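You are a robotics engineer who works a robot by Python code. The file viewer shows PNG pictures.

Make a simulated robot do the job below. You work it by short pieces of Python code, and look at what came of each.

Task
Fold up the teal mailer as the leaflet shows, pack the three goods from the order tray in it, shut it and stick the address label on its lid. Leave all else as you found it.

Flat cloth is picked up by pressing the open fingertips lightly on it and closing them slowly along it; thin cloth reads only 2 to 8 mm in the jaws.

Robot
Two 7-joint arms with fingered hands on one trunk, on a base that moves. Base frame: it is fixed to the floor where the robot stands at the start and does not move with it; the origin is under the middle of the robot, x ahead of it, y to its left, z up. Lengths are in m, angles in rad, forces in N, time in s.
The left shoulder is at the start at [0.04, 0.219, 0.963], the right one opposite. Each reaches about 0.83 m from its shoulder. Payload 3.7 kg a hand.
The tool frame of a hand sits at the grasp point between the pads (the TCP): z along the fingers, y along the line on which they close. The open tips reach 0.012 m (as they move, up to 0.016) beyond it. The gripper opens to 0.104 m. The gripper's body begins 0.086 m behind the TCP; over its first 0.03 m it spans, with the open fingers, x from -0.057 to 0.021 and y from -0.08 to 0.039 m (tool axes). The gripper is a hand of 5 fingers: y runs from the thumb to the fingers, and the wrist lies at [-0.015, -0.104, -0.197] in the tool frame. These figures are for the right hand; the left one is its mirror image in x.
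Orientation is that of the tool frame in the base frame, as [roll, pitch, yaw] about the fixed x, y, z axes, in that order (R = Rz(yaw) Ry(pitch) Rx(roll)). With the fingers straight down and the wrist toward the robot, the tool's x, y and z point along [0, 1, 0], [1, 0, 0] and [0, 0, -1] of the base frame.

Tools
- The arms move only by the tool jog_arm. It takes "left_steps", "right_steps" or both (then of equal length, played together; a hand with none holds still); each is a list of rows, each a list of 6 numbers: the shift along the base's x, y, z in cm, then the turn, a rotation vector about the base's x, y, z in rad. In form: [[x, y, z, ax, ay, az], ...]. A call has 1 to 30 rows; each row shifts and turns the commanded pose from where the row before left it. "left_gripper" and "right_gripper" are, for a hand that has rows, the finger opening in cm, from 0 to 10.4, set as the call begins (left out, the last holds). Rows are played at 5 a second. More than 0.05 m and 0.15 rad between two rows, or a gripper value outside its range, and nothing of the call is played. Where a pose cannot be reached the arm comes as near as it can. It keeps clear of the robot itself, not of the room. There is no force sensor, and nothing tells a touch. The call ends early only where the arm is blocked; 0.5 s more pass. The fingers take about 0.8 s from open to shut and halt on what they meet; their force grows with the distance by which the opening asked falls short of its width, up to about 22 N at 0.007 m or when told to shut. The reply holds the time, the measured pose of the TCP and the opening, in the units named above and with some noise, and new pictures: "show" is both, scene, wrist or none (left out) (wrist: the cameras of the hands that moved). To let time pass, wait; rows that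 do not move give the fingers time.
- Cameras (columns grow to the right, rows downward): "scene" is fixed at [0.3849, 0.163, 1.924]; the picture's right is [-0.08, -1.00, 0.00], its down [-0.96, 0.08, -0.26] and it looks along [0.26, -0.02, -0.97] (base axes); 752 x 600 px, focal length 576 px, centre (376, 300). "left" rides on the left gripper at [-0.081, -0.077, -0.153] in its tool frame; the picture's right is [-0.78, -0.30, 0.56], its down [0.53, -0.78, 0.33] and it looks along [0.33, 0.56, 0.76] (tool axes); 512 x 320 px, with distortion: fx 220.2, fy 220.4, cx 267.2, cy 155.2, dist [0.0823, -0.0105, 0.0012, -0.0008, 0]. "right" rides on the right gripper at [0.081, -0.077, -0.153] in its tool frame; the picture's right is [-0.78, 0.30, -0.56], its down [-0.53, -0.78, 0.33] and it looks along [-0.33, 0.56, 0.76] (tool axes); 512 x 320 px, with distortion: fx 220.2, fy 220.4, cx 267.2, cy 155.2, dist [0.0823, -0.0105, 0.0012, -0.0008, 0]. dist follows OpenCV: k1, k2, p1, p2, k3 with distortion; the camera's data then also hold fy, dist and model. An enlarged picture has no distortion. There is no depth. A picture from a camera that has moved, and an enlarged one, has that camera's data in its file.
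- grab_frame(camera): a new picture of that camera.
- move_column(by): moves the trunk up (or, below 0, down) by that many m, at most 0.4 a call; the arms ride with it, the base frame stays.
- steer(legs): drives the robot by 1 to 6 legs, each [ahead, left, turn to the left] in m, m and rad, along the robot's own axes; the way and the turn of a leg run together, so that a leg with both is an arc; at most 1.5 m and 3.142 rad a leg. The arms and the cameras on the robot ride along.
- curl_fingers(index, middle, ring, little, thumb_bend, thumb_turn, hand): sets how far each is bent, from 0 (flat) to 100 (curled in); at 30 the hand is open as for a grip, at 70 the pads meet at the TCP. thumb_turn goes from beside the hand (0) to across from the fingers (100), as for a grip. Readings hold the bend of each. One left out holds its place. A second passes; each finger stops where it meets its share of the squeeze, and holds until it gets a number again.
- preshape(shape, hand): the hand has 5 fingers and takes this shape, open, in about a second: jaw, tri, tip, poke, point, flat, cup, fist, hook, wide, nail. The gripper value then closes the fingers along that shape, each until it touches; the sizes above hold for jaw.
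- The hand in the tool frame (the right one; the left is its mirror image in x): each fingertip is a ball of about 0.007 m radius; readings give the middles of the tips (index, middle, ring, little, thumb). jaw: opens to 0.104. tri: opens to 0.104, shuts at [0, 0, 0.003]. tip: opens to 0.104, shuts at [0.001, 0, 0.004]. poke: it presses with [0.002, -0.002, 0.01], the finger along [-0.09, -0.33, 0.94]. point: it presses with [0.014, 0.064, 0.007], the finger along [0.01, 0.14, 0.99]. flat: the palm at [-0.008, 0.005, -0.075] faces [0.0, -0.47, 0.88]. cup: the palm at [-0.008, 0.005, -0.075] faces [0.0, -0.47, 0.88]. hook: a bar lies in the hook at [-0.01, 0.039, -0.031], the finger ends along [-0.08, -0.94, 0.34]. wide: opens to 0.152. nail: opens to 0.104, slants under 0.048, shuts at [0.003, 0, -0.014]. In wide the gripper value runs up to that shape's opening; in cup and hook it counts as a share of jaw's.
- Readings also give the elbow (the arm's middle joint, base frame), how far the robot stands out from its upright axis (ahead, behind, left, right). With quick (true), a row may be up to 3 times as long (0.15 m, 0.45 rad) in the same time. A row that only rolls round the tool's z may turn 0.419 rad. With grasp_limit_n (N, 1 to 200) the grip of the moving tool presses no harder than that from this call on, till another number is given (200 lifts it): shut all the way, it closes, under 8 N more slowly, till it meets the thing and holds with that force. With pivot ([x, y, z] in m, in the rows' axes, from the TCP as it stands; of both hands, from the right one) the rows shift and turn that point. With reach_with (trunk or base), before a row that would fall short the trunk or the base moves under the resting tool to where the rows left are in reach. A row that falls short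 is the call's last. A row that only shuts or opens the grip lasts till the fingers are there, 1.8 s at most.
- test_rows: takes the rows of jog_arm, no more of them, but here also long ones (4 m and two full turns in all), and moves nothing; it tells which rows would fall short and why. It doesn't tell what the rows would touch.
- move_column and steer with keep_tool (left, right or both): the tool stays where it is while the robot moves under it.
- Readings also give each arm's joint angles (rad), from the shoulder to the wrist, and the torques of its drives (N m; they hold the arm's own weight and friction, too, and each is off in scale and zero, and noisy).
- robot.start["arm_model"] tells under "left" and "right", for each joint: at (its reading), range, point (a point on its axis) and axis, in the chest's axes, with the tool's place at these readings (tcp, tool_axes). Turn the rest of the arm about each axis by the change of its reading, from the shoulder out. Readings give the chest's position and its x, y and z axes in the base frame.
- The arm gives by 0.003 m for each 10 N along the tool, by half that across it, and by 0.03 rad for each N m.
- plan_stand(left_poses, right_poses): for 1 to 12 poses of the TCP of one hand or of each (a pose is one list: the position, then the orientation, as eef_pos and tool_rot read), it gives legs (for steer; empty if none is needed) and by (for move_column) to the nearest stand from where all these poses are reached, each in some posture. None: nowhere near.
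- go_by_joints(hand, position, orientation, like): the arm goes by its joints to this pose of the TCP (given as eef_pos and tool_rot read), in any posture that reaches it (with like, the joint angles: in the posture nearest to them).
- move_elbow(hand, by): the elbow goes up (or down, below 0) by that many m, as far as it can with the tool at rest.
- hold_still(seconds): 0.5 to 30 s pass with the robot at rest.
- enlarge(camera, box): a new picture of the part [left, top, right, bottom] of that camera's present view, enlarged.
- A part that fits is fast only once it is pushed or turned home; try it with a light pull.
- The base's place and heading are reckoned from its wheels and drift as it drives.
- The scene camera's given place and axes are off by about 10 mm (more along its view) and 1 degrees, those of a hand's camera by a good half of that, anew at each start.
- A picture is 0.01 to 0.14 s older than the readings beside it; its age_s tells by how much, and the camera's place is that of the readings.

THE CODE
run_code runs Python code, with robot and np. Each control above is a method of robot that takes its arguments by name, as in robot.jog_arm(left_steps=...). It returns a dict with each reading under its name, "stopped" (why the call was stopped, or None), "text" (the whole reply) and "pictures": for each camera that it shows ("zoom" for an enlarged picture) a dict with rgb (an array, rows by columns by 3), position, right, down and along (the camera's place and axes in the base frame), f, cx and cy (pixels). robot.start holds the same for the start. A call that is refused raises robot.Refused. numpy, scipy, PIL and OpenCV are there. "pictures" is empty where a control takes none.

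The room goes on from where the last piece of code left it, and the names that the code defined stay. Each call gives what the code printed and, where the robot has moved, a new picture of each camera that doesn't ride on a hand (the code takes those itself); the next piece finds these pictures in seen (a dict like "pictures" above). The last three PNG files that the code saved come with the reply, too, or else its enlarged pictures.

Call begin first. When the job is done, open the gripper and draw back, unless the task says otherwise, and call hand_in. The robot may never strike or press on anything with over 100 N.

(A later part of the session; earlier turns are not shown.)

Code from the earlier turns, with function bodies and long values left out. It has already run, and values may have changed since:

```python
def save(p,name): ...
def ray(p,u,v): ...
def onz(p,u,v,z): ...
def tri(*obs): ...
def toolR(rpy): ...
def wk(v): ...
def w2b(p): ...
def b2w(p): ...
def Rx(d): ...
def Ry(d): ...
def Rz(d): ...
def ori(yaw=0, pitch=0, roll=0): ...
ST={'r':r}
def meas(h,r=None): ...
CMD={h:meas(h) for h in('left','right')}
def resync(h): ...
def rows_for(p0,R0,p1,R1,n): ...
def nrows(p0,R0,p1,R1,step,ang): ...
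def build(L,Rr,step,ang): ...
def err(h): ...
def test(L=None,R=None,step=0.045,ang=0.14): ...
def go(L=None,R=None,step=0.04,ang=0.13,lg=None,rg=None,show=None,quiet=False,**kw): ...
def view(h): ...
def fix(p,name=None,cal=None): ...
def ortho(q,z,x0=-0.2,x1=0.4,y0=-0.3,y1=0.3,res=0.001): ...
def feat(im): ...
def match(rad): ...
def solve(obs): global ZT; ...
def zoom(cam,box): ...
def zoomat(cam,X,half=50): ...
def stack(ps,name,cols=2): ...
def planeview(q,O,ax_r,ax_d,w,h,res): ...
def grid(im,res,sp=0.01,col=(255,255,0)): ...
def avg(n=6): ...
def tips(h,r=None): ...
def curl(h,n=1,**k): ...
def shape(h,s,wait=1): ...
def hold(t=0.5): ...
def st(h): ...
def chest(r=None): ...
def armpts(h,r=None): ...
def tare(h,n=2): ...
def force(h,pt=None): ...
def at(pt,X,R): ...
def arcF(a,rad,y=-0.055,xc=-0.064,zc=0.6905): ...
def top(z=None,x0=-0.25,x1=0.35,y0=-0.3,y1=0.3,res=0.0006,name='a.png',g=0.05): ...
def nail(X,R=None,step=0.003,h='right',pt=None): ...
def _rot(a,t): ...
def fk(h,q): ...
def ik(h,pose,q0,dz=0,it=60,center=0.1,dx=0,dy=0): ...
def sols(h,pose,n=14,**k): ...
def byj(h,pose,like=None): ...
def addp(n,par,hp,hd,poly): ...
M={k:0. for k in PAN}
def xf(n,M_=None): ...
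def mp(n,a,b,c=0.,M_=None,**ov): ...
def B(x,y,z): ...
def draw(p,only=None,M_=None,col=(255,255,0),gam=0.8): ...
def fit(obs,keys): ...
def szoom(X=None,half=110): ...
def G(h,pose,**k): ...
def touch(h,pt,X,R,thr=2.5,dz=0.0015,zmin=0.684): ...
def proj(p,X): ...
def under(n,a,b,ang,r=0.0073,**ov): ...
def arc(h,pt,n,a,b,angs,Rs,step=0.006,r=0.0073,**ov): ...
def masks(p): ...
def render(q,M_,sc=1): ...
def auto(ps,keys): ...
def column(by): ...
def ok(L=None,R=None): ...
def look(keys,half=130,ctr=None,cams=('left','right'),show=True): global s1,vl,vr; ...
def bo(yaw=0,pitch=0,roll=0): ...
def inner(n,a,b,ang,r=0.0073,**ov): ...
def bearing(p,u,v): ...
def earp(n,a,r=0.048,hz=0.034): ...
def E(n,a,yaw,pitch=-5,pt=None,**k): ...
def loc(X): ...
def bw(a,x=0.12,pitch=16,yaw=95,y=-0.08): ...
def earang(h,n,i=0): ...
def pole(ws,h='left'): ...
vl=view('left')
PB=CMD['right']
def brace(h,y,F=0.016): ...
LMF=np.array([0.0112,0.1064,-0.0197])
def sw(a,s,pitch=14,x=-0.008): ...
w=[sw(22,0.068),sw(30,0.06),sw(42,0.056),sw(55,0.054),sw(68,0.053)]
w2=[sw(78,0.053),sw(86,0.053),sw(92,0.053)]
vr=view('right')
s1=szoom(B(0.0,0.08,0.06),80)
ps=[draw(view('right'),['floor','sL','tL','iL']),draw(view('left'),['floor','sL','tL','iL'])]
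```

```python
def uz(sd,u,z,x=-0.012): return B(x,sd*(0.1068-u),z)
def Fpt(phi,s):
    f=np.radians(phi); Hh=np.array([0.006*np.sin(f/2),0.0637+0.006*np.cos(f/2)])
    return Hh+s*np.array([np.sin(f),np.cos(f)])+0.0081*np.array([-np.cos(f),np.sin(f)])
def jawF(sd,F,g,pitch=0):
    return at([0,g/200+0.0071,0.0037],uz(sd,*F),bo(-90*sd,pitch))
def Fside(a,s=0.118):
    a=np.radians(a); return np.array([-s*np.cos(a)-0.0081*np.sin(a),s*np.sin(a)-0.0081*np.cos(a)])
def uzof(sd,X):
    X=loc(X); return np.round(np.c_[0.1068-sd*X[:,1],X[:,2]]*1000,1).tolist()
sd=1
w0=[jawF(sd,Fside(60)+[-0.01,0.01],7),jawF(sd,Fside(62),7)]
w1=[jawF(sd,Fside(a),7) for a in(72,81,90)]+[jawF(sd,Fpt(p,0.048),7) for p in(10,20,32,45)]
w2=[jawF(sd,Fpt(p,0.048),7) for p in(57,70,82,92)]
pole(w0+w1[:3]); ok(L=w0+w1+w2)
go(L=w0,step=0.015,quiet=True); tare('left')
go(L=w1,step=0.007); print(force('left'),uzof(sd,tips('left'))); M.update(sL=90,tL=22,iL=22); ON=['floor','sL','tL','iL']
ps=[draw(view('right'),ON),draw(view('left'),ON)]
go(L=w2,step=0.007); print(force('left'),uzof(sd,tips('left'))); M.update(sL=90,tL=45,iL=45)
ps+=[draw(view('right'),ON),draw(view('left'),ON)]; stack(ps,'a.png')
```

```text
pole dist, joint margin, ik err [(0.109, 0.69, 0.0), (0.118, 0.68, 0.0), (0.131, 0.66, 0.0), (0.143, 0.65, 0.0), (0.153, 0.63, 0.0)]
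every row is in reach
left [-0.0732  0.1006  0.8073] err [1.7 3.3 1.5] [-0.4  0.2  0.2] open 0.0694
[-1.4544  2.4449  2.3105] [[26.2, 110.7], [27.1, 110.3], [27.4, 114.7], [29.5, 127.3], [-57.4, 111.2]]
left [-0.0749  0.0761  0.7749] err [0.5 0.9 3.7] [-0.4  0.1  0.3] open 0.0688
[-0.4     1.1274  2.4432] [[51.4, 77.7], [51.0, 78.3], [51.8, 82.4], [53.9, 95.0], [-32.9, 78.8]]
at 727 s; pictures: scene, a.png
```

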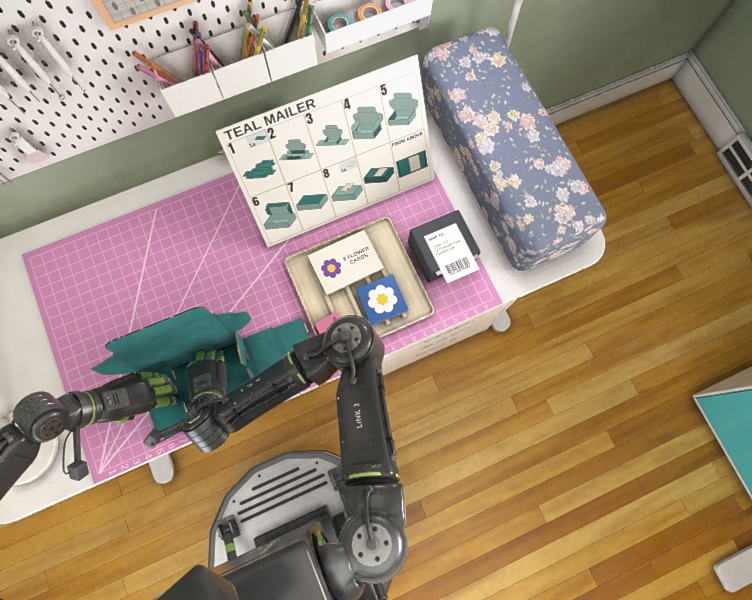

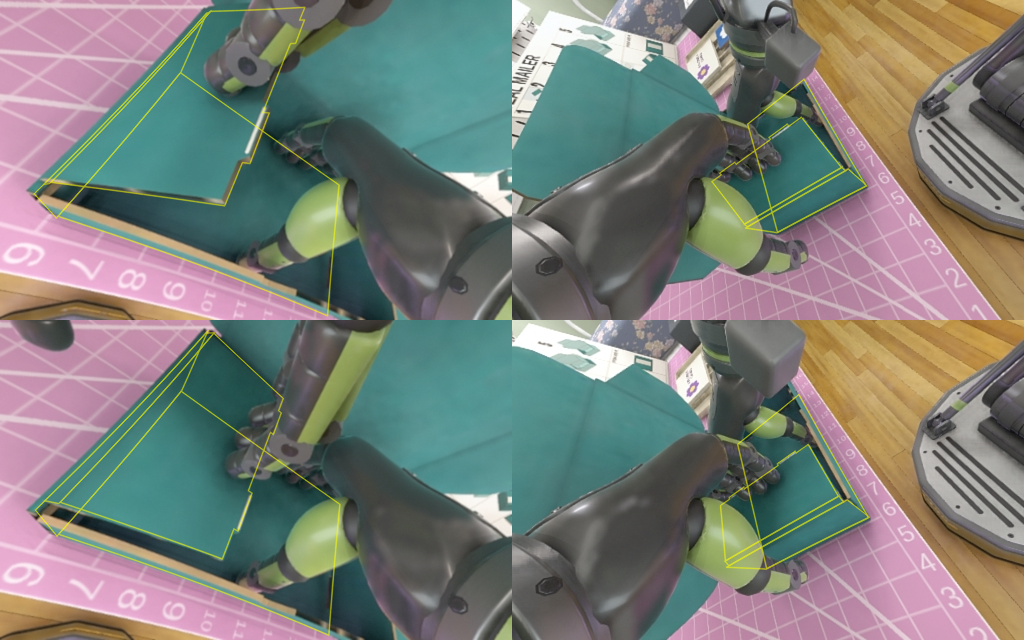

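```python
def pinch(sd,phi,s,pitch,uT=-0.0068,dz=-0.002):
    F=Fpt(phi,s)+[0,dz]; g=((F[0]-uT)/np.cos(np.radians(pitch))-0.0142)*100
    return jawF(sd,F,g,pitch),g
def rollseq(sd,seq,**k):
    h='left' if sd>0 else 'right'
    for phi,s,p in seq:
        w_,g=pinch(sd,phi,s,p,**k); G(h,w_,step=0.003,ang=0.03,quiet=True,**{h[0]+'g':max(0,round(g,2))})
        print(phi,'g',round(g,2),ST['r'][h+'_opening'],np.round(force(h),1),[uzof(sd,tips(h))[i] for i in(0,1,4)])
rollseq(1,[(100,0.048,5),(118,0.047,0),(132,0.046,-7)]); M.update(tL=66,iL=66)
ps=[draw(view('right'),ON),draw(view('left'),ON)]
rollseq(1,[(143,0.045,-12),(153,0.044,-16),(162,0.043,-19)]); M.update(tL=81,iL=81)
ps+=[draw(view('right'),ON),draw(view('left'),ON)]; stack(ps,'a.png')
```

```text
100 g 4.61 0.047 [-3.1 -1.1 19.4] [[54.9, 75.8], [55.3, 77.3], [-4.1, 73.3]]
118 g 4.3 0.045 [-4.7 12.3 19. ] [[39.5, 62.0], [41.2, 61.9], [-23.8, 62.8]]
132 g 3.81 0.038 [-4.3 18.  21.6] [[22.7, 55.9], [29.3, 54.3], [-25.9, 61.3]]
143 g 3.29 0.049 [-2.9  9.8 17.6] [[34.8, 41.1], [36.6, 40.7], [-29.1, 56.6]]
153 g 2.72 0.049 [-2.7  9.3 15.4] [[31.8, 36.0], [33.5, 35.4], [-30.9, 55.8]]
162 g 2.15 0.0492 [-2.8  9.  12.8] [[26.2, 28.4], [28.0, 27.8], [-35.2, 51.6]]
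at 736 s; pictures: scene, a.png
```

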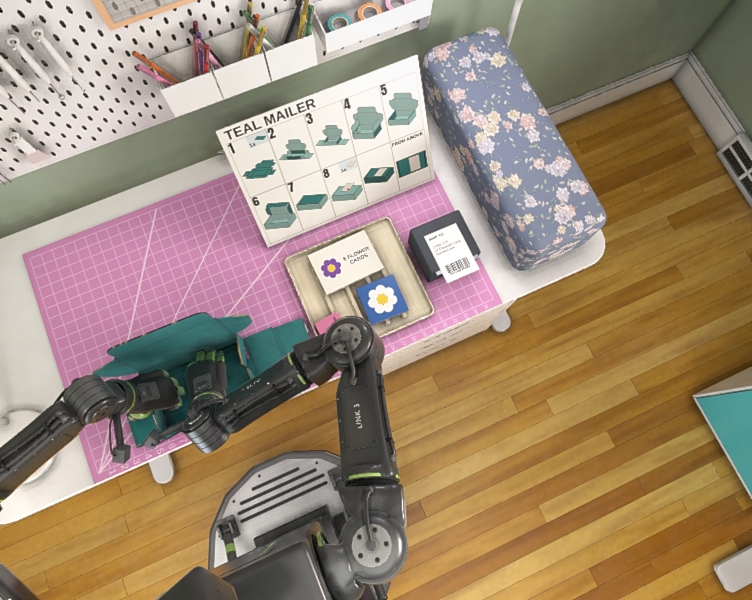

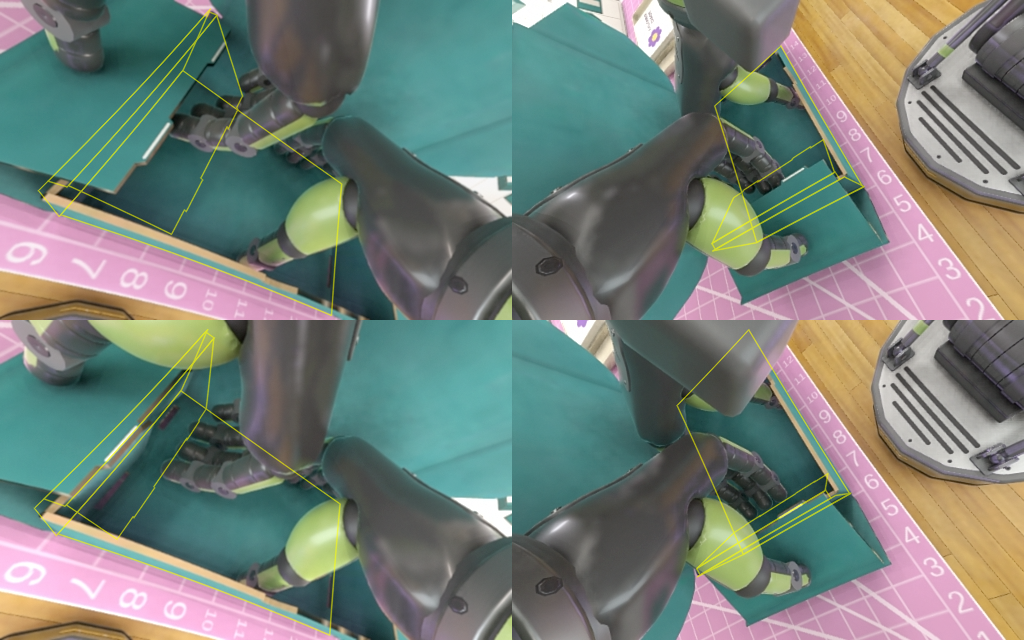

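```python
p,R=CMD['left']
go(L=[(p+[0,-0.003,0.02],None),(p+[0,-0.006,0.05],None),(p+[0,0,0.11],bo(-90,0))],lg=5.5,step=0.008); hold(1)
M.update(sL=55,tL=50,iL=50)
look(None,ctr=B(0,0.1,0.05),half=80); stack([draw(vl,ON),draw(vr,ON),vl,vr],'a.png'); stack([draw(s1),s1],'b.png')
```

```text
left [-0.0732  0.0762  0.8393] err [2.1 1.7 2.6] [-0.1 -0.1  0.2] open 0.0544
at 742 s; pictures: scene, a.png, b.png
```

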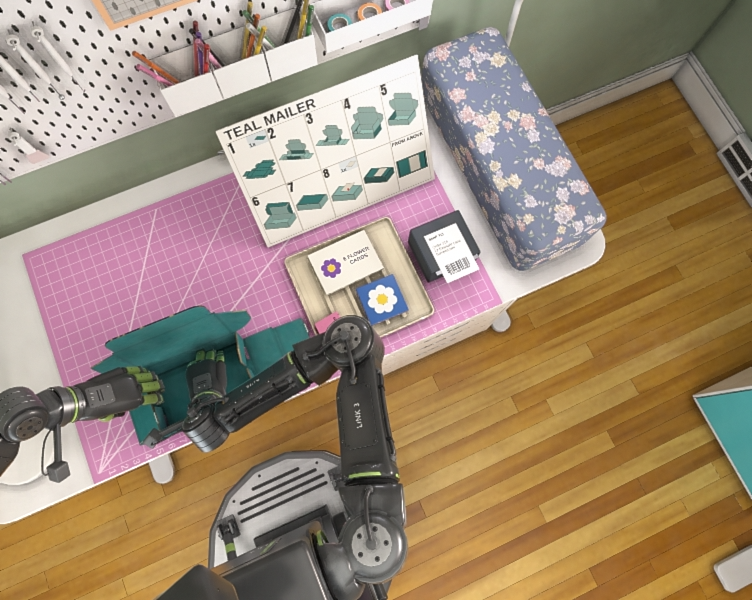

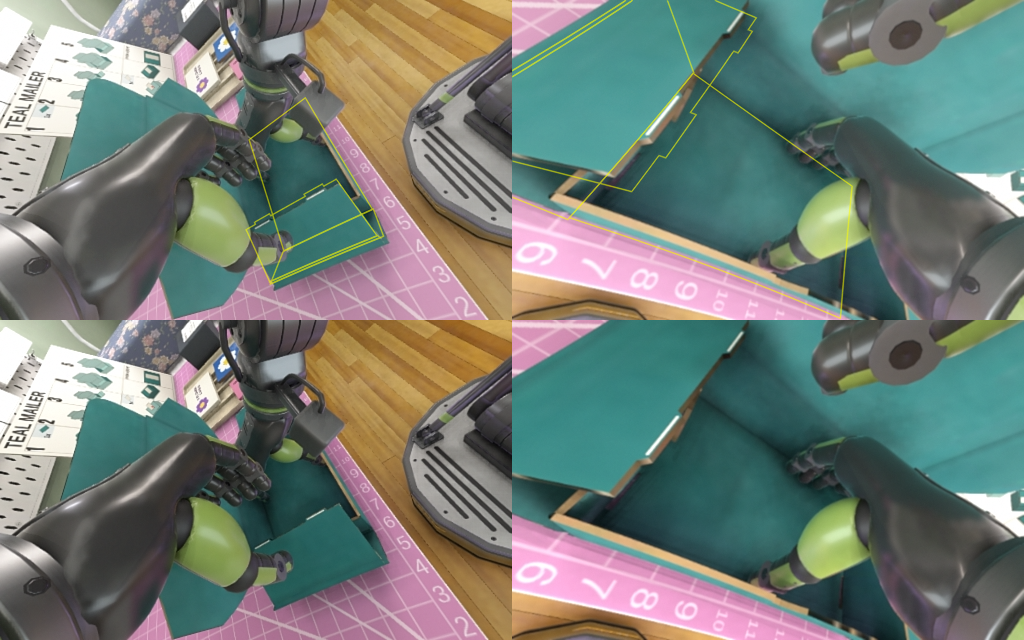

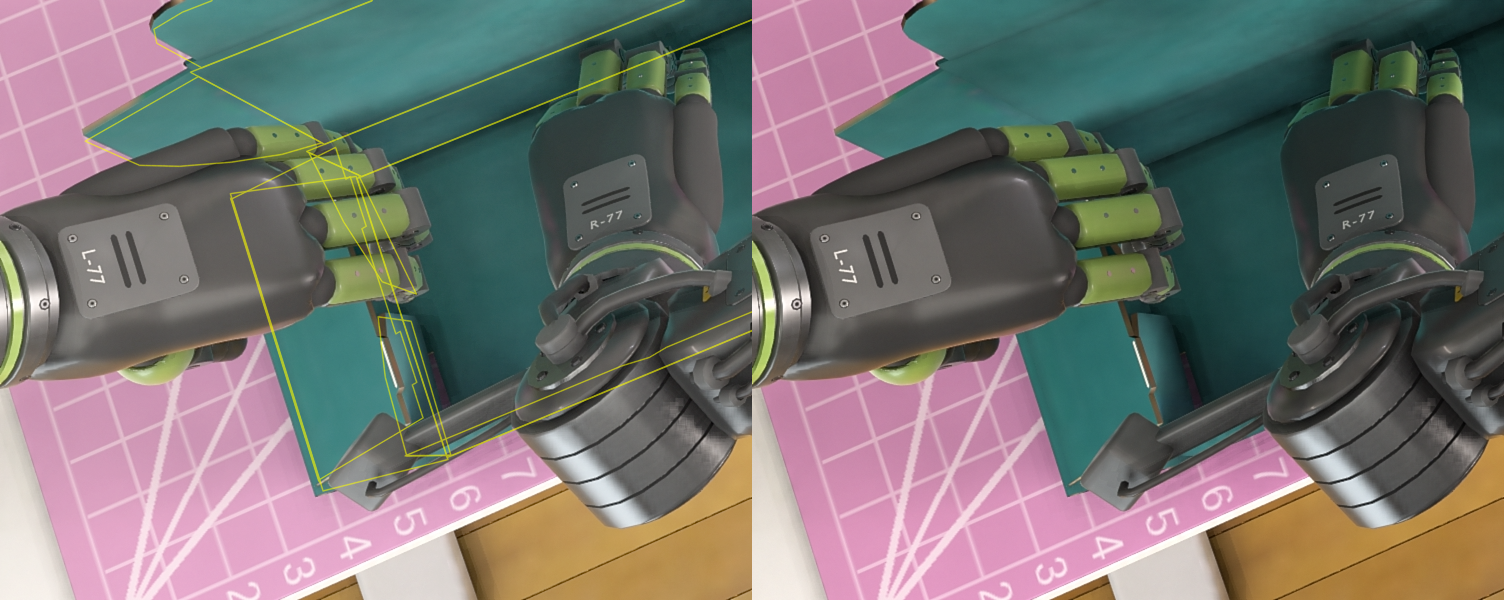

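```python
def jawT(sd,T,g,pitch): return at([0,-(g/200+0.0071),0.003],uz(sd,*T),bo(-90*sd,pitch))
def rep(sd,tag=''):
    h='left' if sd>0 else 'right'; print(tag,ST['r'][h+'_opening'],np.round(force(h),1),[uzof(sd,tips(h))[i] for i in(0,1,4)])
M.update(sL=50,tL=47,iL=47)
w=[jawT(1,(-0.06,0.11),9.5,35),jawT(1,(-0.058,0.034),9.5,35)]
pole(w); ok(L=w)
go(L=w[0],lg=9.5,step=0.02,quiet=True); go(L=w[1],step=0.01,quiet=True); tare('left'); rep(1,'in')
ps=[draw(view('right'),ON),draw(view('left'),ON)]
go(L=[jawT(1,Fside(a,0.046),9.5,35) for a in(48,58,68)],step=0.005,quiet=True); rep(1,'68')
M['sL']=68; ps+=[draw(view('right'),ON),draw(view('left'),ON)]; stack(ps,'a.png')
```

```text
pole dist, joint margin, ik err [(0.113, 0.41, 0.0), (0.115, 0.46, 0.0)]
every row is in reach
in 0.0956 [-0.  0. -0.] [[29.7, 100.2], [28.0, 99.8], [-60.7, 38.4]]
68 0.0963 [-0.3  1.1 -0.2] [[64.1, 104.5], [62.4, 104.1], [-28.0, 41.7]]
at 749 s; pictures: scene, a.png
```

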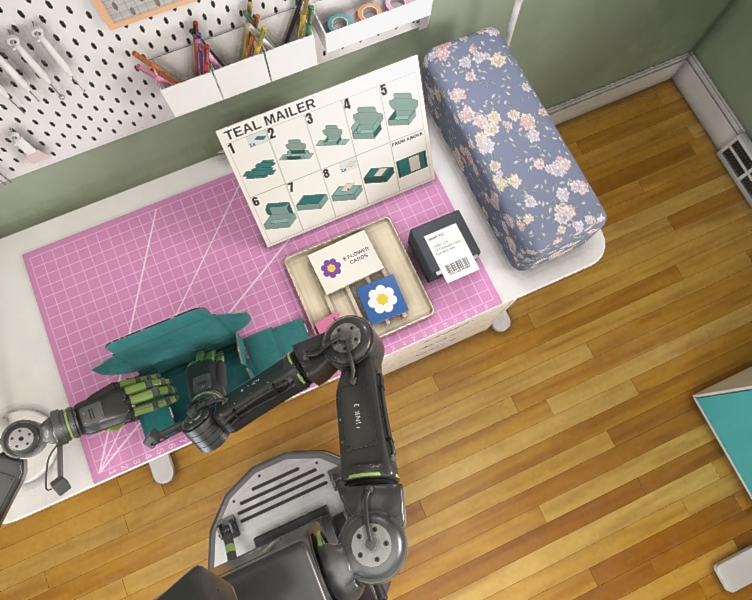

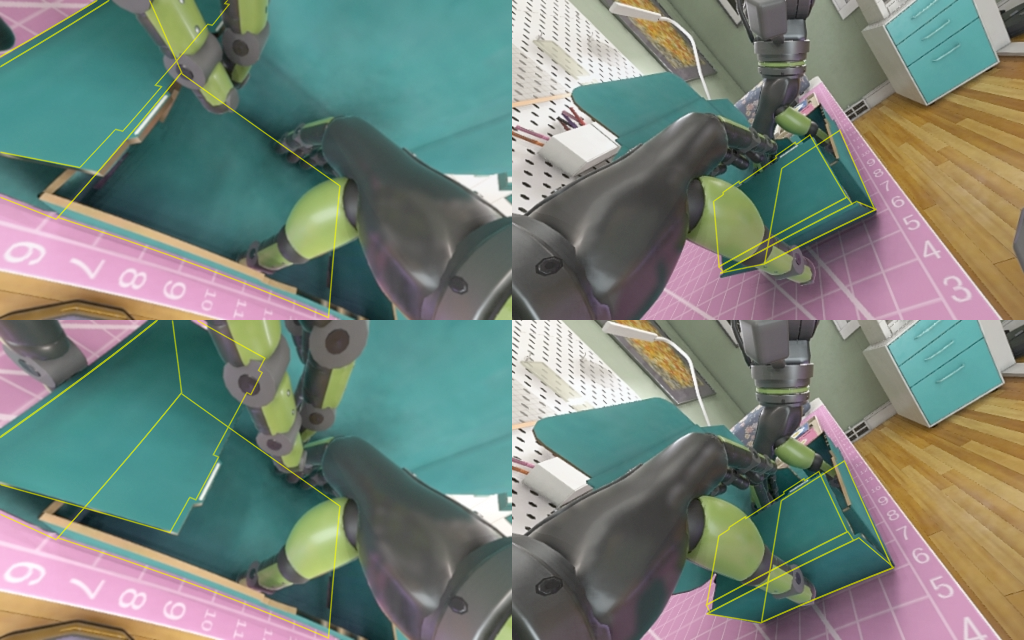

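```python
OFF=np.array([0.002,-0.003])
for a,g,p in ((75,8.0,35),(82,6.8,34),(87,5.8,32),(90,5.1,30)):
    go(L=jawT(1,Fside(a,0.046)+OFF,g,p),lg=g,step=0.005,quiet=True); rep(1,a)
M['sL']=89; ps=[draw(view('right'),ON),draw(view('left'),ON)]
T=np.array([-0.0075,0.046])+OFF
go(L=jawT(1,T,5.1,20),step=0.004,ang=0.04,quiet=True); rep(1,'p20')
go(L=jawT(1,T,4.7,10),lg=4.7,step=0.004,ang=0.04,quiet=True); rep(1,'p10')
M.update(tL=54,iL=54); ps+=[draw(view('right'),ON),draw(view('left'),ON)]; stack(ps,'a.png')
```

```text
75 0.0888 [-0.2  2.1  0.7] [[58.2, 94.7], [58.3, 96.4], [-28.1, 35.6]]
82 0.0664 [-0.6  3.6  1.3] [[52.5, 86.5], [53.4, 86.1], [-10.8, 42.2]]
87 0.0549 [-0.9  3.6 -0.2] [[46.6, 79.7], [49.9, 81.6], [-10.6, 43.9]]
90 0.0512 [-1.   4.3  0.5] [[47.9, 76.4], [49.5, 77.9], [-8.8, 44.0]]
p20 0.0513 [-1.9  3.9  1.3] [[52.1, 67.2], [53.2, 67.8], [-10.2, 44.8]]
p10 0.0468 [-3.3  5.5  5.5] [[52.2, 55.5], [53.1, 57.7], [-8.3, 46.3]]
at 755 s; pictures: scene, a.png
```

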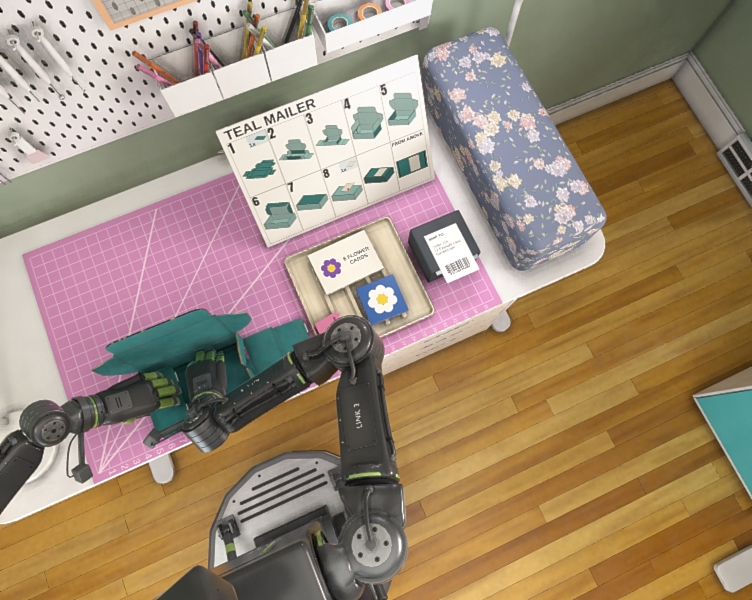

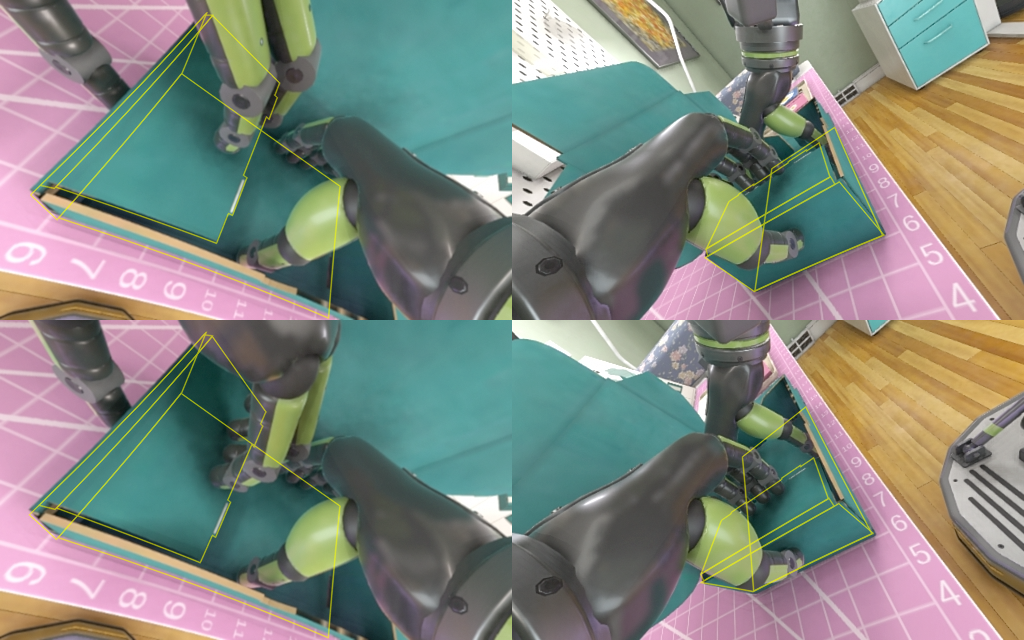

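```python
def roll2(sd,seq,OFF):
    h='left' if sd>0 else 'right'
    for phi,s,zT in seq:
        T=np.array([-0.0075,zT]); d=Fpt(phi,s)-T; g=round((np.linalg.norm(d)-0.0142)*100,2); p=np.degrees(np.arctan2(d[1],d[0]))
        G(h,jawT(sd,T+OFF,g,p),step=0.004,ang=0.05,quiet=True,**{h[0]+'g':max(0,g)}); rep(sd,(phi,g,round(p)))
roll2(1,[(122,0.046,0.046),(134,0.046,0.043)],OFF); M.update(tL=66,iL=66); ps=[draw(view('right'),ON),draw(view('left'),ON)]
assert abs(force('left')[2])<12
roll2(1,[(144,0.045,0.040),(153,0.044,0.037),(161,0.043,0.034)],OFF); M.update(tL=80,iL=80); ps+=[draw(view('right'),ON),draw(view('left'),ON)]; stack(ps,'a.png')
```

```text
(122, np.float64(4.19), 3) 0.04 [-2.5  4.5  3.7] [[46.3, 48.4], [47.8, 48.0], [-8.9, 45.5]]
(134, np.float64(3.76), -3) 0.0369 [-3.1  4.9  7.5] [[40.2, 40.5], [43.0, 40.6], [-9.1, 44.0]]
(144, np.float64(3.24), -8) 0.0309 [-3.8  8.1  8.1] [[31.6, 37.4], [33.1, 38.3], [-10.0, 44.1]]
(153, np.float64(2.7), -10) 0.0272 [-3.8  7.8  8.5] [[28.4, 33.6], [29.2, 32.2], [-8.4, 39.4]]
(161, np.float64(2.16), -12) 0.0246 [-4.4  7.7  9.3] [[24.2, 31.3], [26.4, 31.7], [-7.4, 38.4]]
at 760 s; pictures: scene, a.png
```

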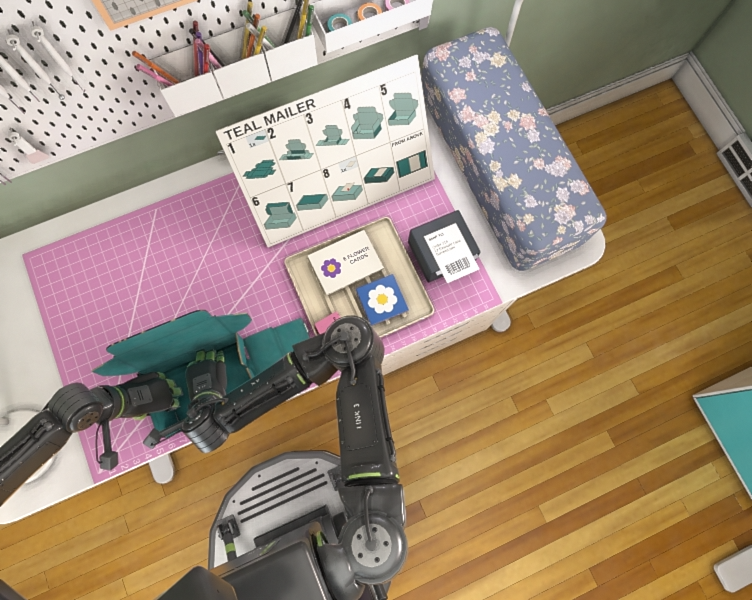

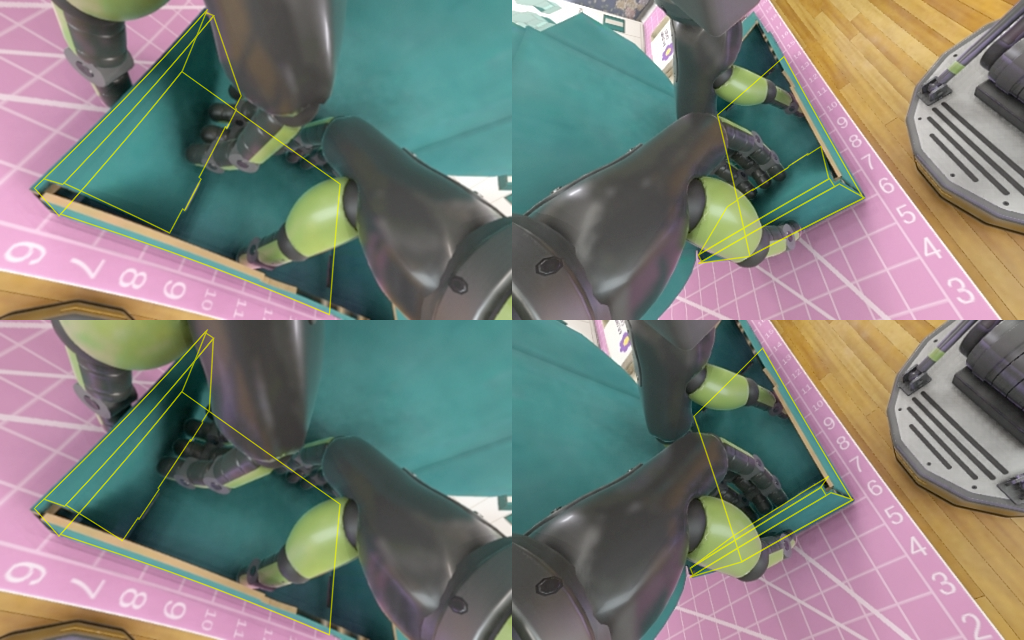

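```python
OFF=np.array([0.0015,0.0])
roll2(1,[(169,0.041,0.032)],OFF); M.update(tL=84,iL=84); ps=[draw(zoomat('right',B(-0.035,0.095,0.005),60),ON)]
roll2(1,[(177,0.041,0.030)],OFF); M.update(tL=88,iL=88); ps+=[draw(zoomat('right',B(-0.035,0.095,0.005),60),ON)]
go(L=(None,None),lg=0,quiet=True); hold(1); rep(1,'shut'); M.update(tL=90,iL=90)
z=zoomat('right',B(-0.035,0.095,0.005),60); ps+=[draw(z,ON),z]; stack(ps,'a.png')
```

```text
(169, np.float64(1.57), -12) 0.0226 [-3.4  2.1  6. ] [[23.6, 29.8], [25.9, 30.2], [-7.9, 37.2]]
(177, np.float64(1.05), -16) 0.023 [-4.5 -4.1 10.4] [[24.3, 29.0], [26.2, 30.6], [-7.8, 38.0]]
shut 0.023 [-4.3 -4.8  9.7] [[24.0, 28.8], [26.1, 30.5], [-7.9, 38.0]]
at 763 s; pictures: scene, a.png
```

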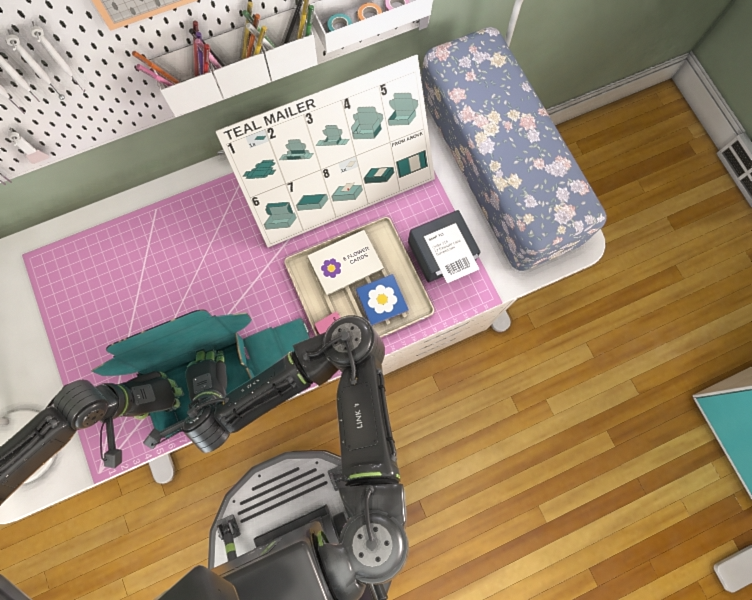

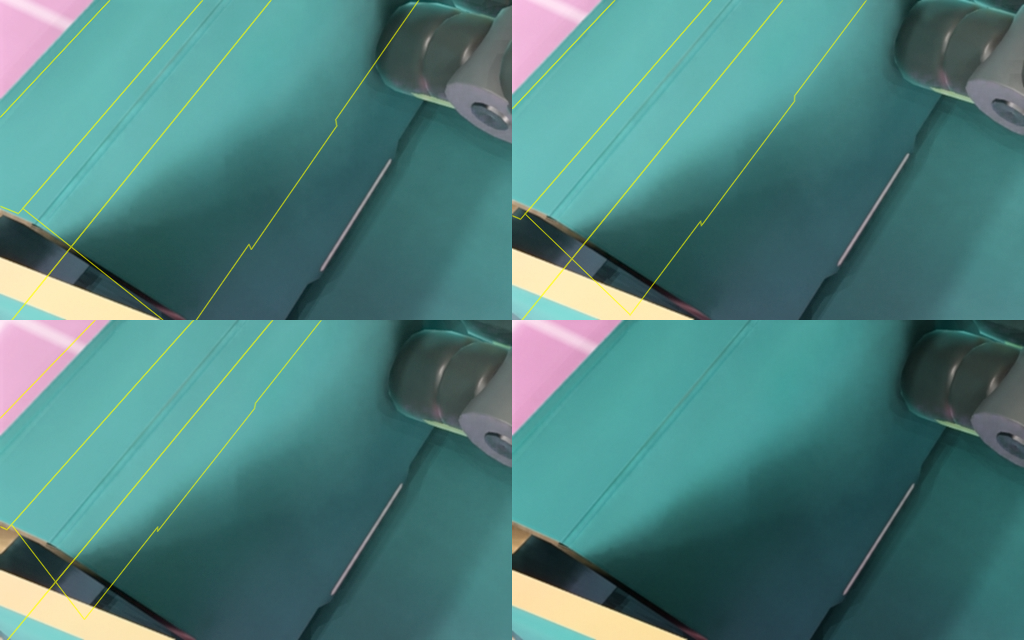

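```python
p,R=CMD['left']; ps=[]
C=(tips('left')[[0,1]].mean(0)+tips('left')[4])/2; pm,Rm=meas('left'); cl=(C-pm)@Rm; C0_=p+R@cl
for dp,dz,du in ((0,0.004,0.001),(8,0.005,0.001),(16,0.006,0.001)):
    go(L=at(cl,C0_+[0,-du,dz],bo(-90,-16+dp)),step=0.002,ang=0.03,quiet=True); hold(0.5); rep(1,(dp,dz)); ps.append(zoomat('right',B(-0.035,0.095,0.015),70))
ps.append(view('left')); stack(ps,'a.png')
```

```text
(0, 0.004) 0.0231 [-2.2 -3.   3.2] [[22.2, 30.4], [24.2, 32.1], [-9.8, 39.8]]
(8, 0.005) 0.0203 [-3.4 -0.4  5.3] [[19.6, 31.5], [21.0, 33.2], [-9.4, 37.5]]
(16, 0.006) 0.0192 [-3.1  2.8  3.1] [[19.8, 36.4], [19.3, 38.8], [-9.8, 38.6]]
at 768 s; pictures: scene, a.png
```

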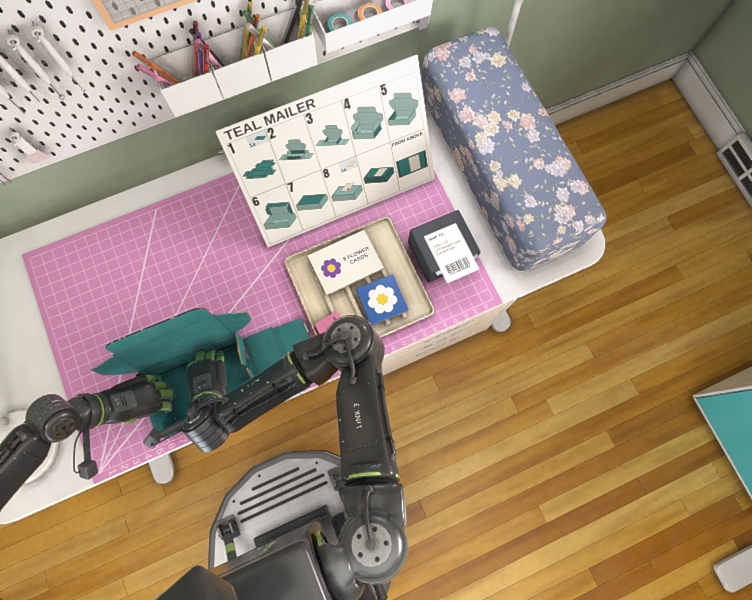

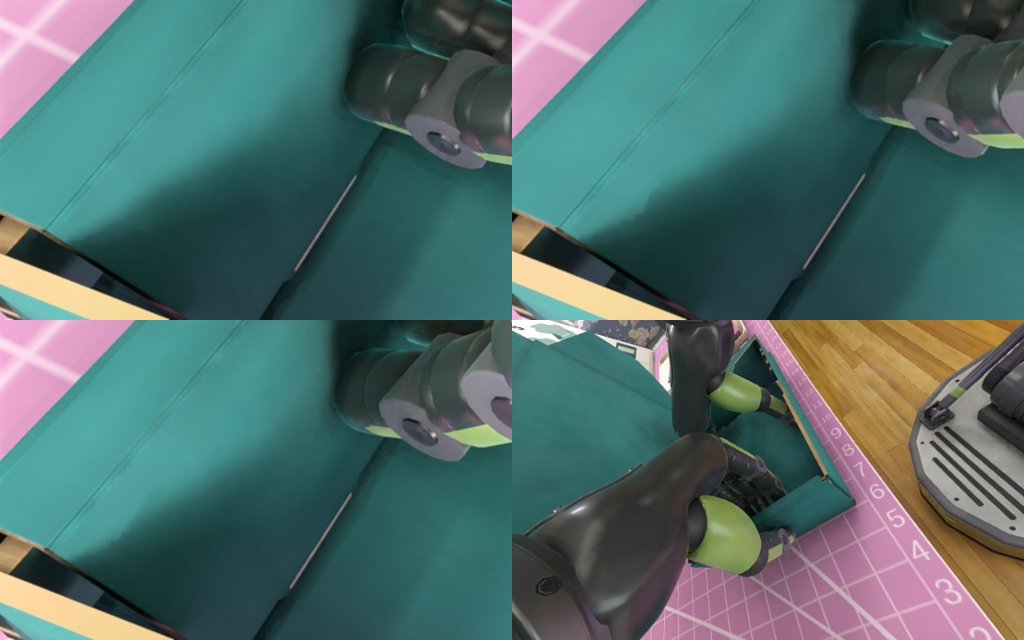

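```python
M.update(sL=90,tL=105,iL=55)
z1=zoomat('right',B(-0.062,0.10,0.058),43); z2=zoomat('left',B(-0.064,0.103,0.06),43); z3=zoomat('right',B(-0.045,0.085,0.003),43); z4=zoomat('right',B(0.06,0.10,0.06),43)
def br(p,g=0.6): return (255*(np.asarray(p['rgb'])/255.)**g).astype(np.uint8)
O2=['sL','tL','iL','feL','beL','front']
stack([br(z1),draw(z1,O2),br(z2),draw(z2,O2),br(z3),draw(z3,O2),br(z4),draw(z4,O2)],'a.png')
```

```text
at 768 s; pictures: a.png
```

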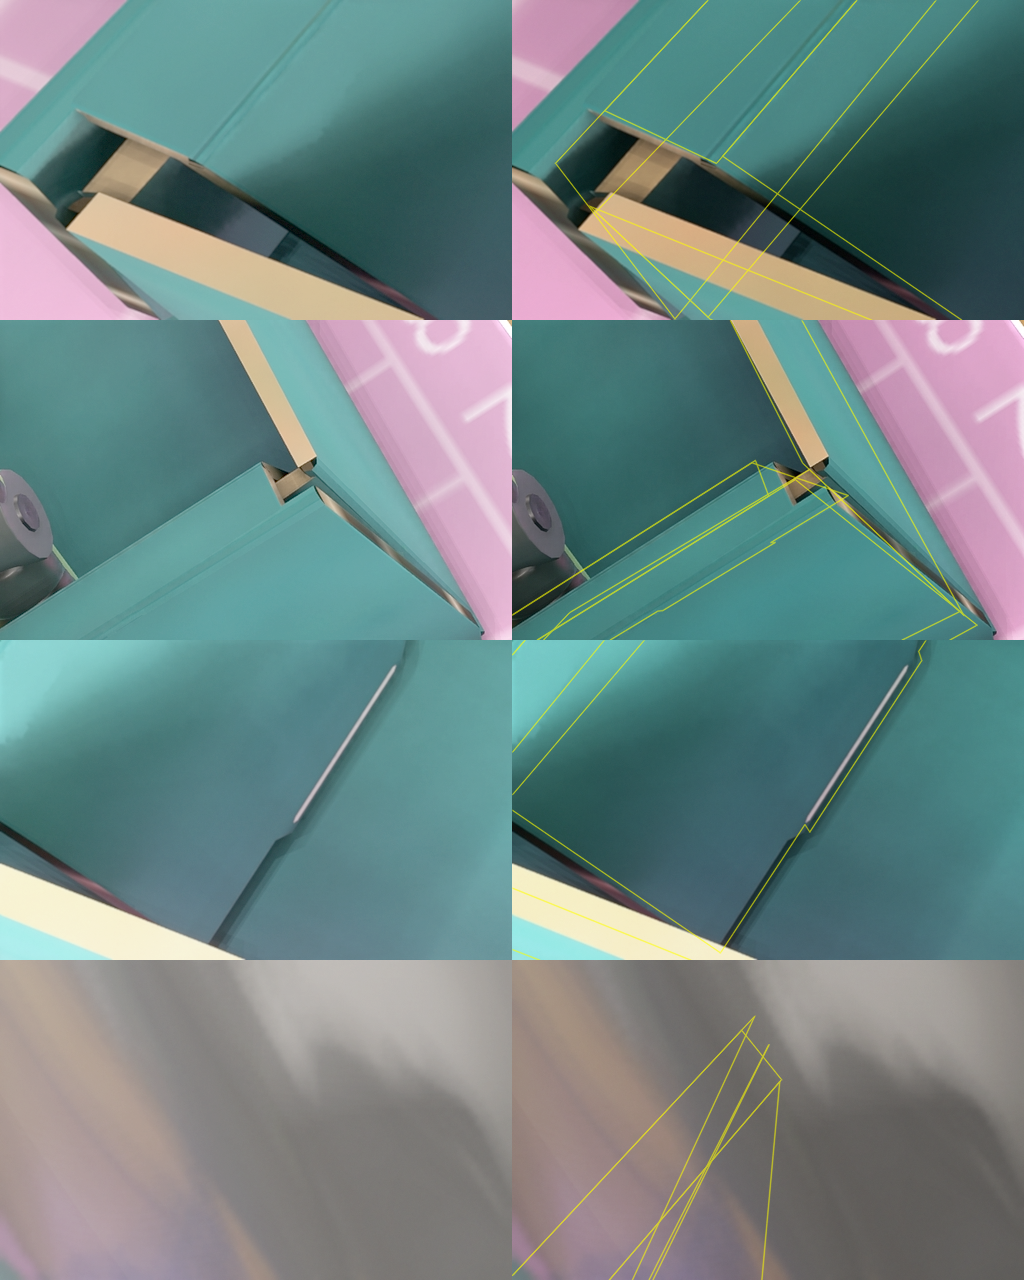

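```python
OFF=np.array([0.0015,-0.002]); ps=[]
def seat(sd,T,F,OFF,g=None):
    h='left' if sd>0 else 'right'; T=np.array(T); d=np.array(F)-T; g0=round(float((np.linalg.norm(d)-0.0142)*100),2); p=np.degrees(np.arctan2(d[1],d[0]))
    G(h,jawT(sd,T+OFF,g0,p),step=0.003,ang=0.04,quiet=True,**{h[0]+'g':max(0,g0 if g is None else g)}); hold(0.5); rep(sd,(g0,round(p)))
seat(1,(-0.0085,0.034),(0.028,0.030),OFF)
seat(1,(-0.0085,0.028),(0.032,0.020),OFF)
seat(1,(-0.0080,0.024),(0.034,0.012),OFF); ps.append(zoomat('right',B(-0.035,0.09,0.015),70))
for uF in (0.027,0.021,0.015):
    seat(1,(-0.0075,0.021),(uF,0.012),OFF,g=0); ps.append(zoomat('right',B(-0.035,0.09,0.015),70))
    if abs(force('left')[1])>16: break
stack(ps,'a.png')
```

```text
(2.25, -6) 0.0249 [-2.8  4.4  4. ] [[24.2, 29.8], [24.8, 31.8], [-10.5, 35.3]]
(2.71, -11) 0.0278 [-3.4  1.8  3.5] [[29.0, 19.9], [27.5, 22.2], [-10.7, 28.6]]
(2.95, -16) 0.0302 [-4.3  3.2  8.3] [[29.8, 16.9], [28.3, 19.4], [-10.0, 29.0]]
(2.15, -15) 0.0211 [-3.3  5.6  7.3] [[22.0, 16.5], [21.6, 16.3], [-9.7, 25.1]]
(1.57, -18) 0.021 [-4.2  3.3  7.6] [[18.8, 13.8], [20.8, 14.6], [-8.3, 24.7]]
(1.0, -22) 0.0207 [-4.4  0.7  5.5] [[16.0, 14.5], [16.9, 13.9], [-7.7, 25.9]]
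at 778 s; pictures: scene, a.png
```

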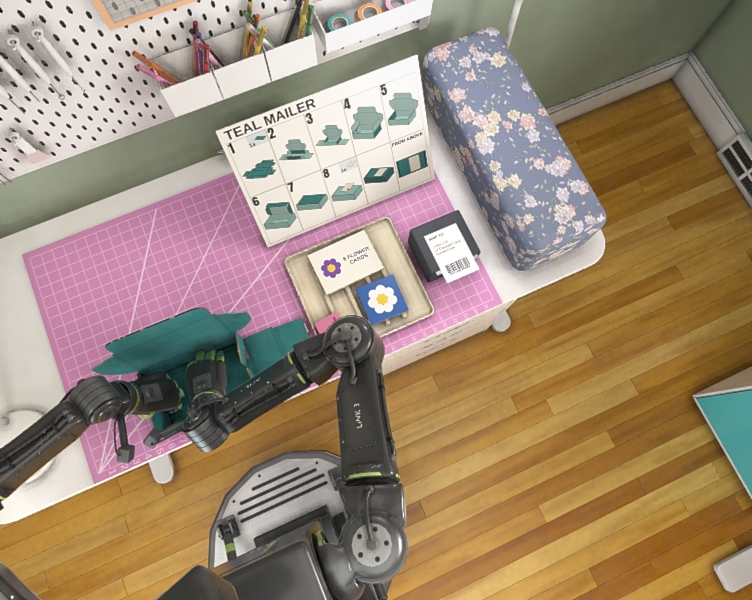

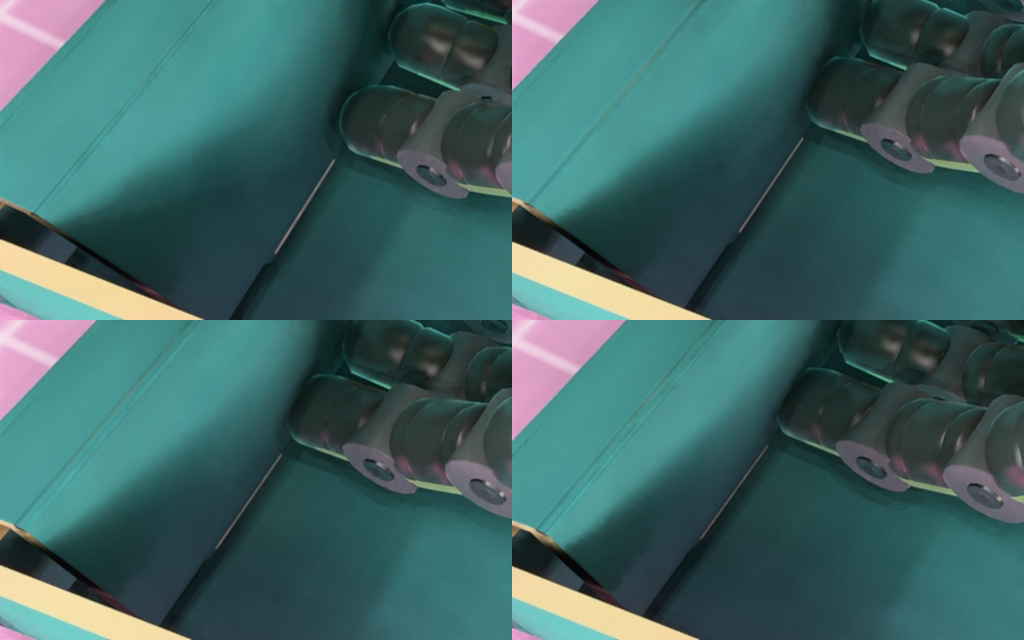

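```python
ps=[]; print(ST['r']['left_fingertips'])
for k in range(2):
    p,R=CMD['left']; go(L=(p+[0,0.002,0.0005],None),lg=0,step=0.001,quiet=True); hold(1); rep(1,k); z=zoomat('right',B(-0.04,0.097,0.003),43); ps+=[br(z,0.5)]
    M.update(tL=90,iL=90); ps+=[draw(z,['iL','floor'],gam=0.5)]
stack(ps,'a.png')
```

```text
[[-0.0073, 0.0136, 0.0024], [0.011, 0.0147, 0.0027], [0.0269, 0.0125, -0.0013], [0.0428, 0.0174, -0.0122], [-0.0003, -0.0126, 0.0004]]
0 0.0119 [-4.1  2.6  6.7] [[11.2, 14.0], [11.8, 14.7], [-7.8, 24.4]]
1 0.0126 [-2.8 -1.9  3.2] [[9.9, 13.9], [10.3, 13.8], [-9.8, 23.5]]
at 781 s; pictures: scene, a.png
```

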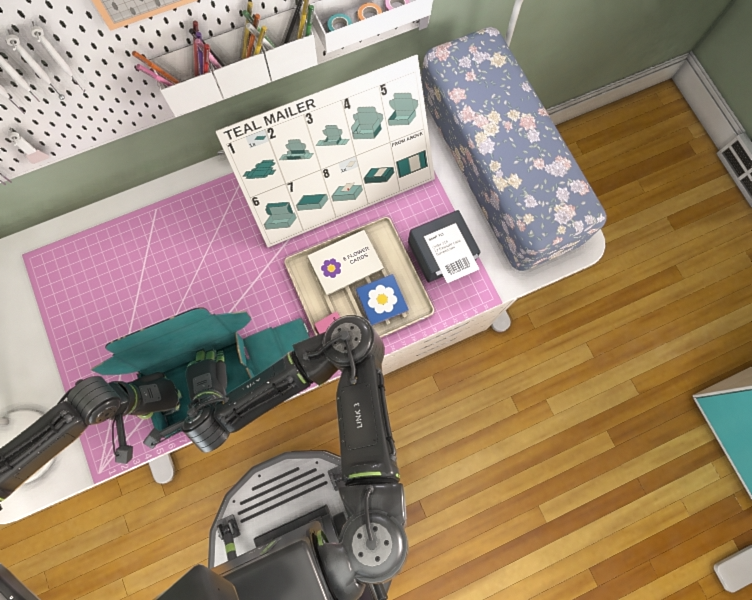

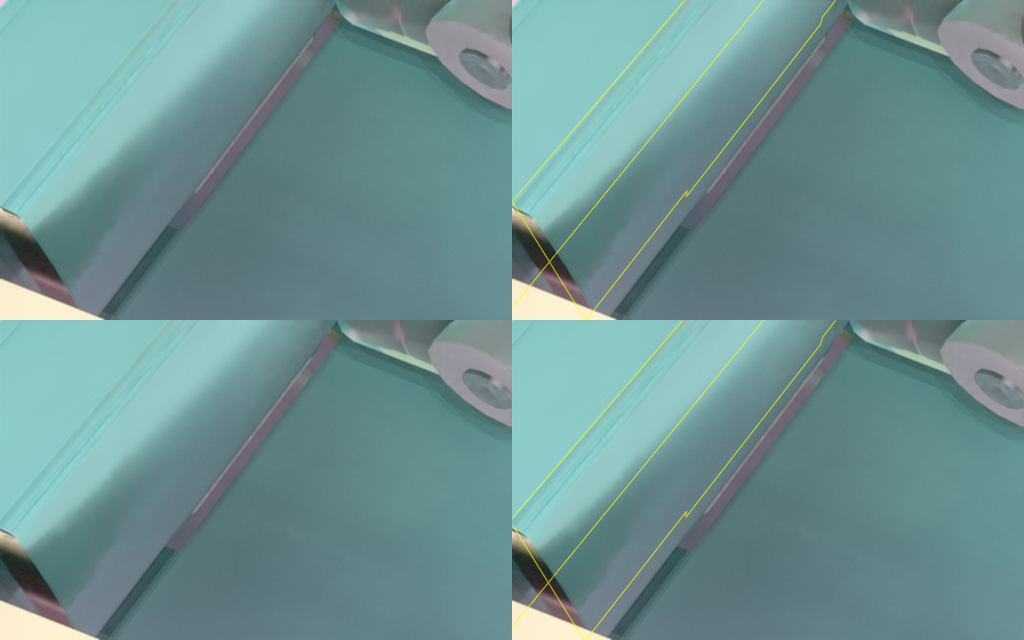

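```python
p,R=CMD['left']; go(L=(p+[0,-0.0015,-0.001],None),quiet=True); hold(12); rep(1)
go(L=(None,None),lg=3.5,quiet=True); hold(1); rep(1)
z=zoomat('right',B(-0.04,0.097,0.003),43); ps=[br(z,0.5)]
p,R=CMD['left']; go(L=[(p+[0,0,0.03],bo(-90,-10)),(p+[0,0.005,0.09],bo(-90,0)),(B(-0.03,0.16,0.13),bo(-80,0))],step=0.012,quiet=True)
z=zoomat('right',B(-0.04,0.097,0.003),43); z2=zoomat('right',B(0.035,0.097,0.003),30); ps+=[br(z,0.5),br(z2,0.5),draw(view('right'),ON),view('left'),zoomat('left',B(-0.03,0.107,0.03),70)]
stack(ps,'a.png')
```

```text
0.0121 [-3.5  1.3  5.4] [[11.2, 15.9], [11.1, 16.3], [-7.9, 23.6]]
 0.0346 [-3.8  3.1  8.7] [[21.9, 10.6], [23.2, 9.6], [-23.1, 29.7]]
at 800 s; pictures: scene, a.png
```

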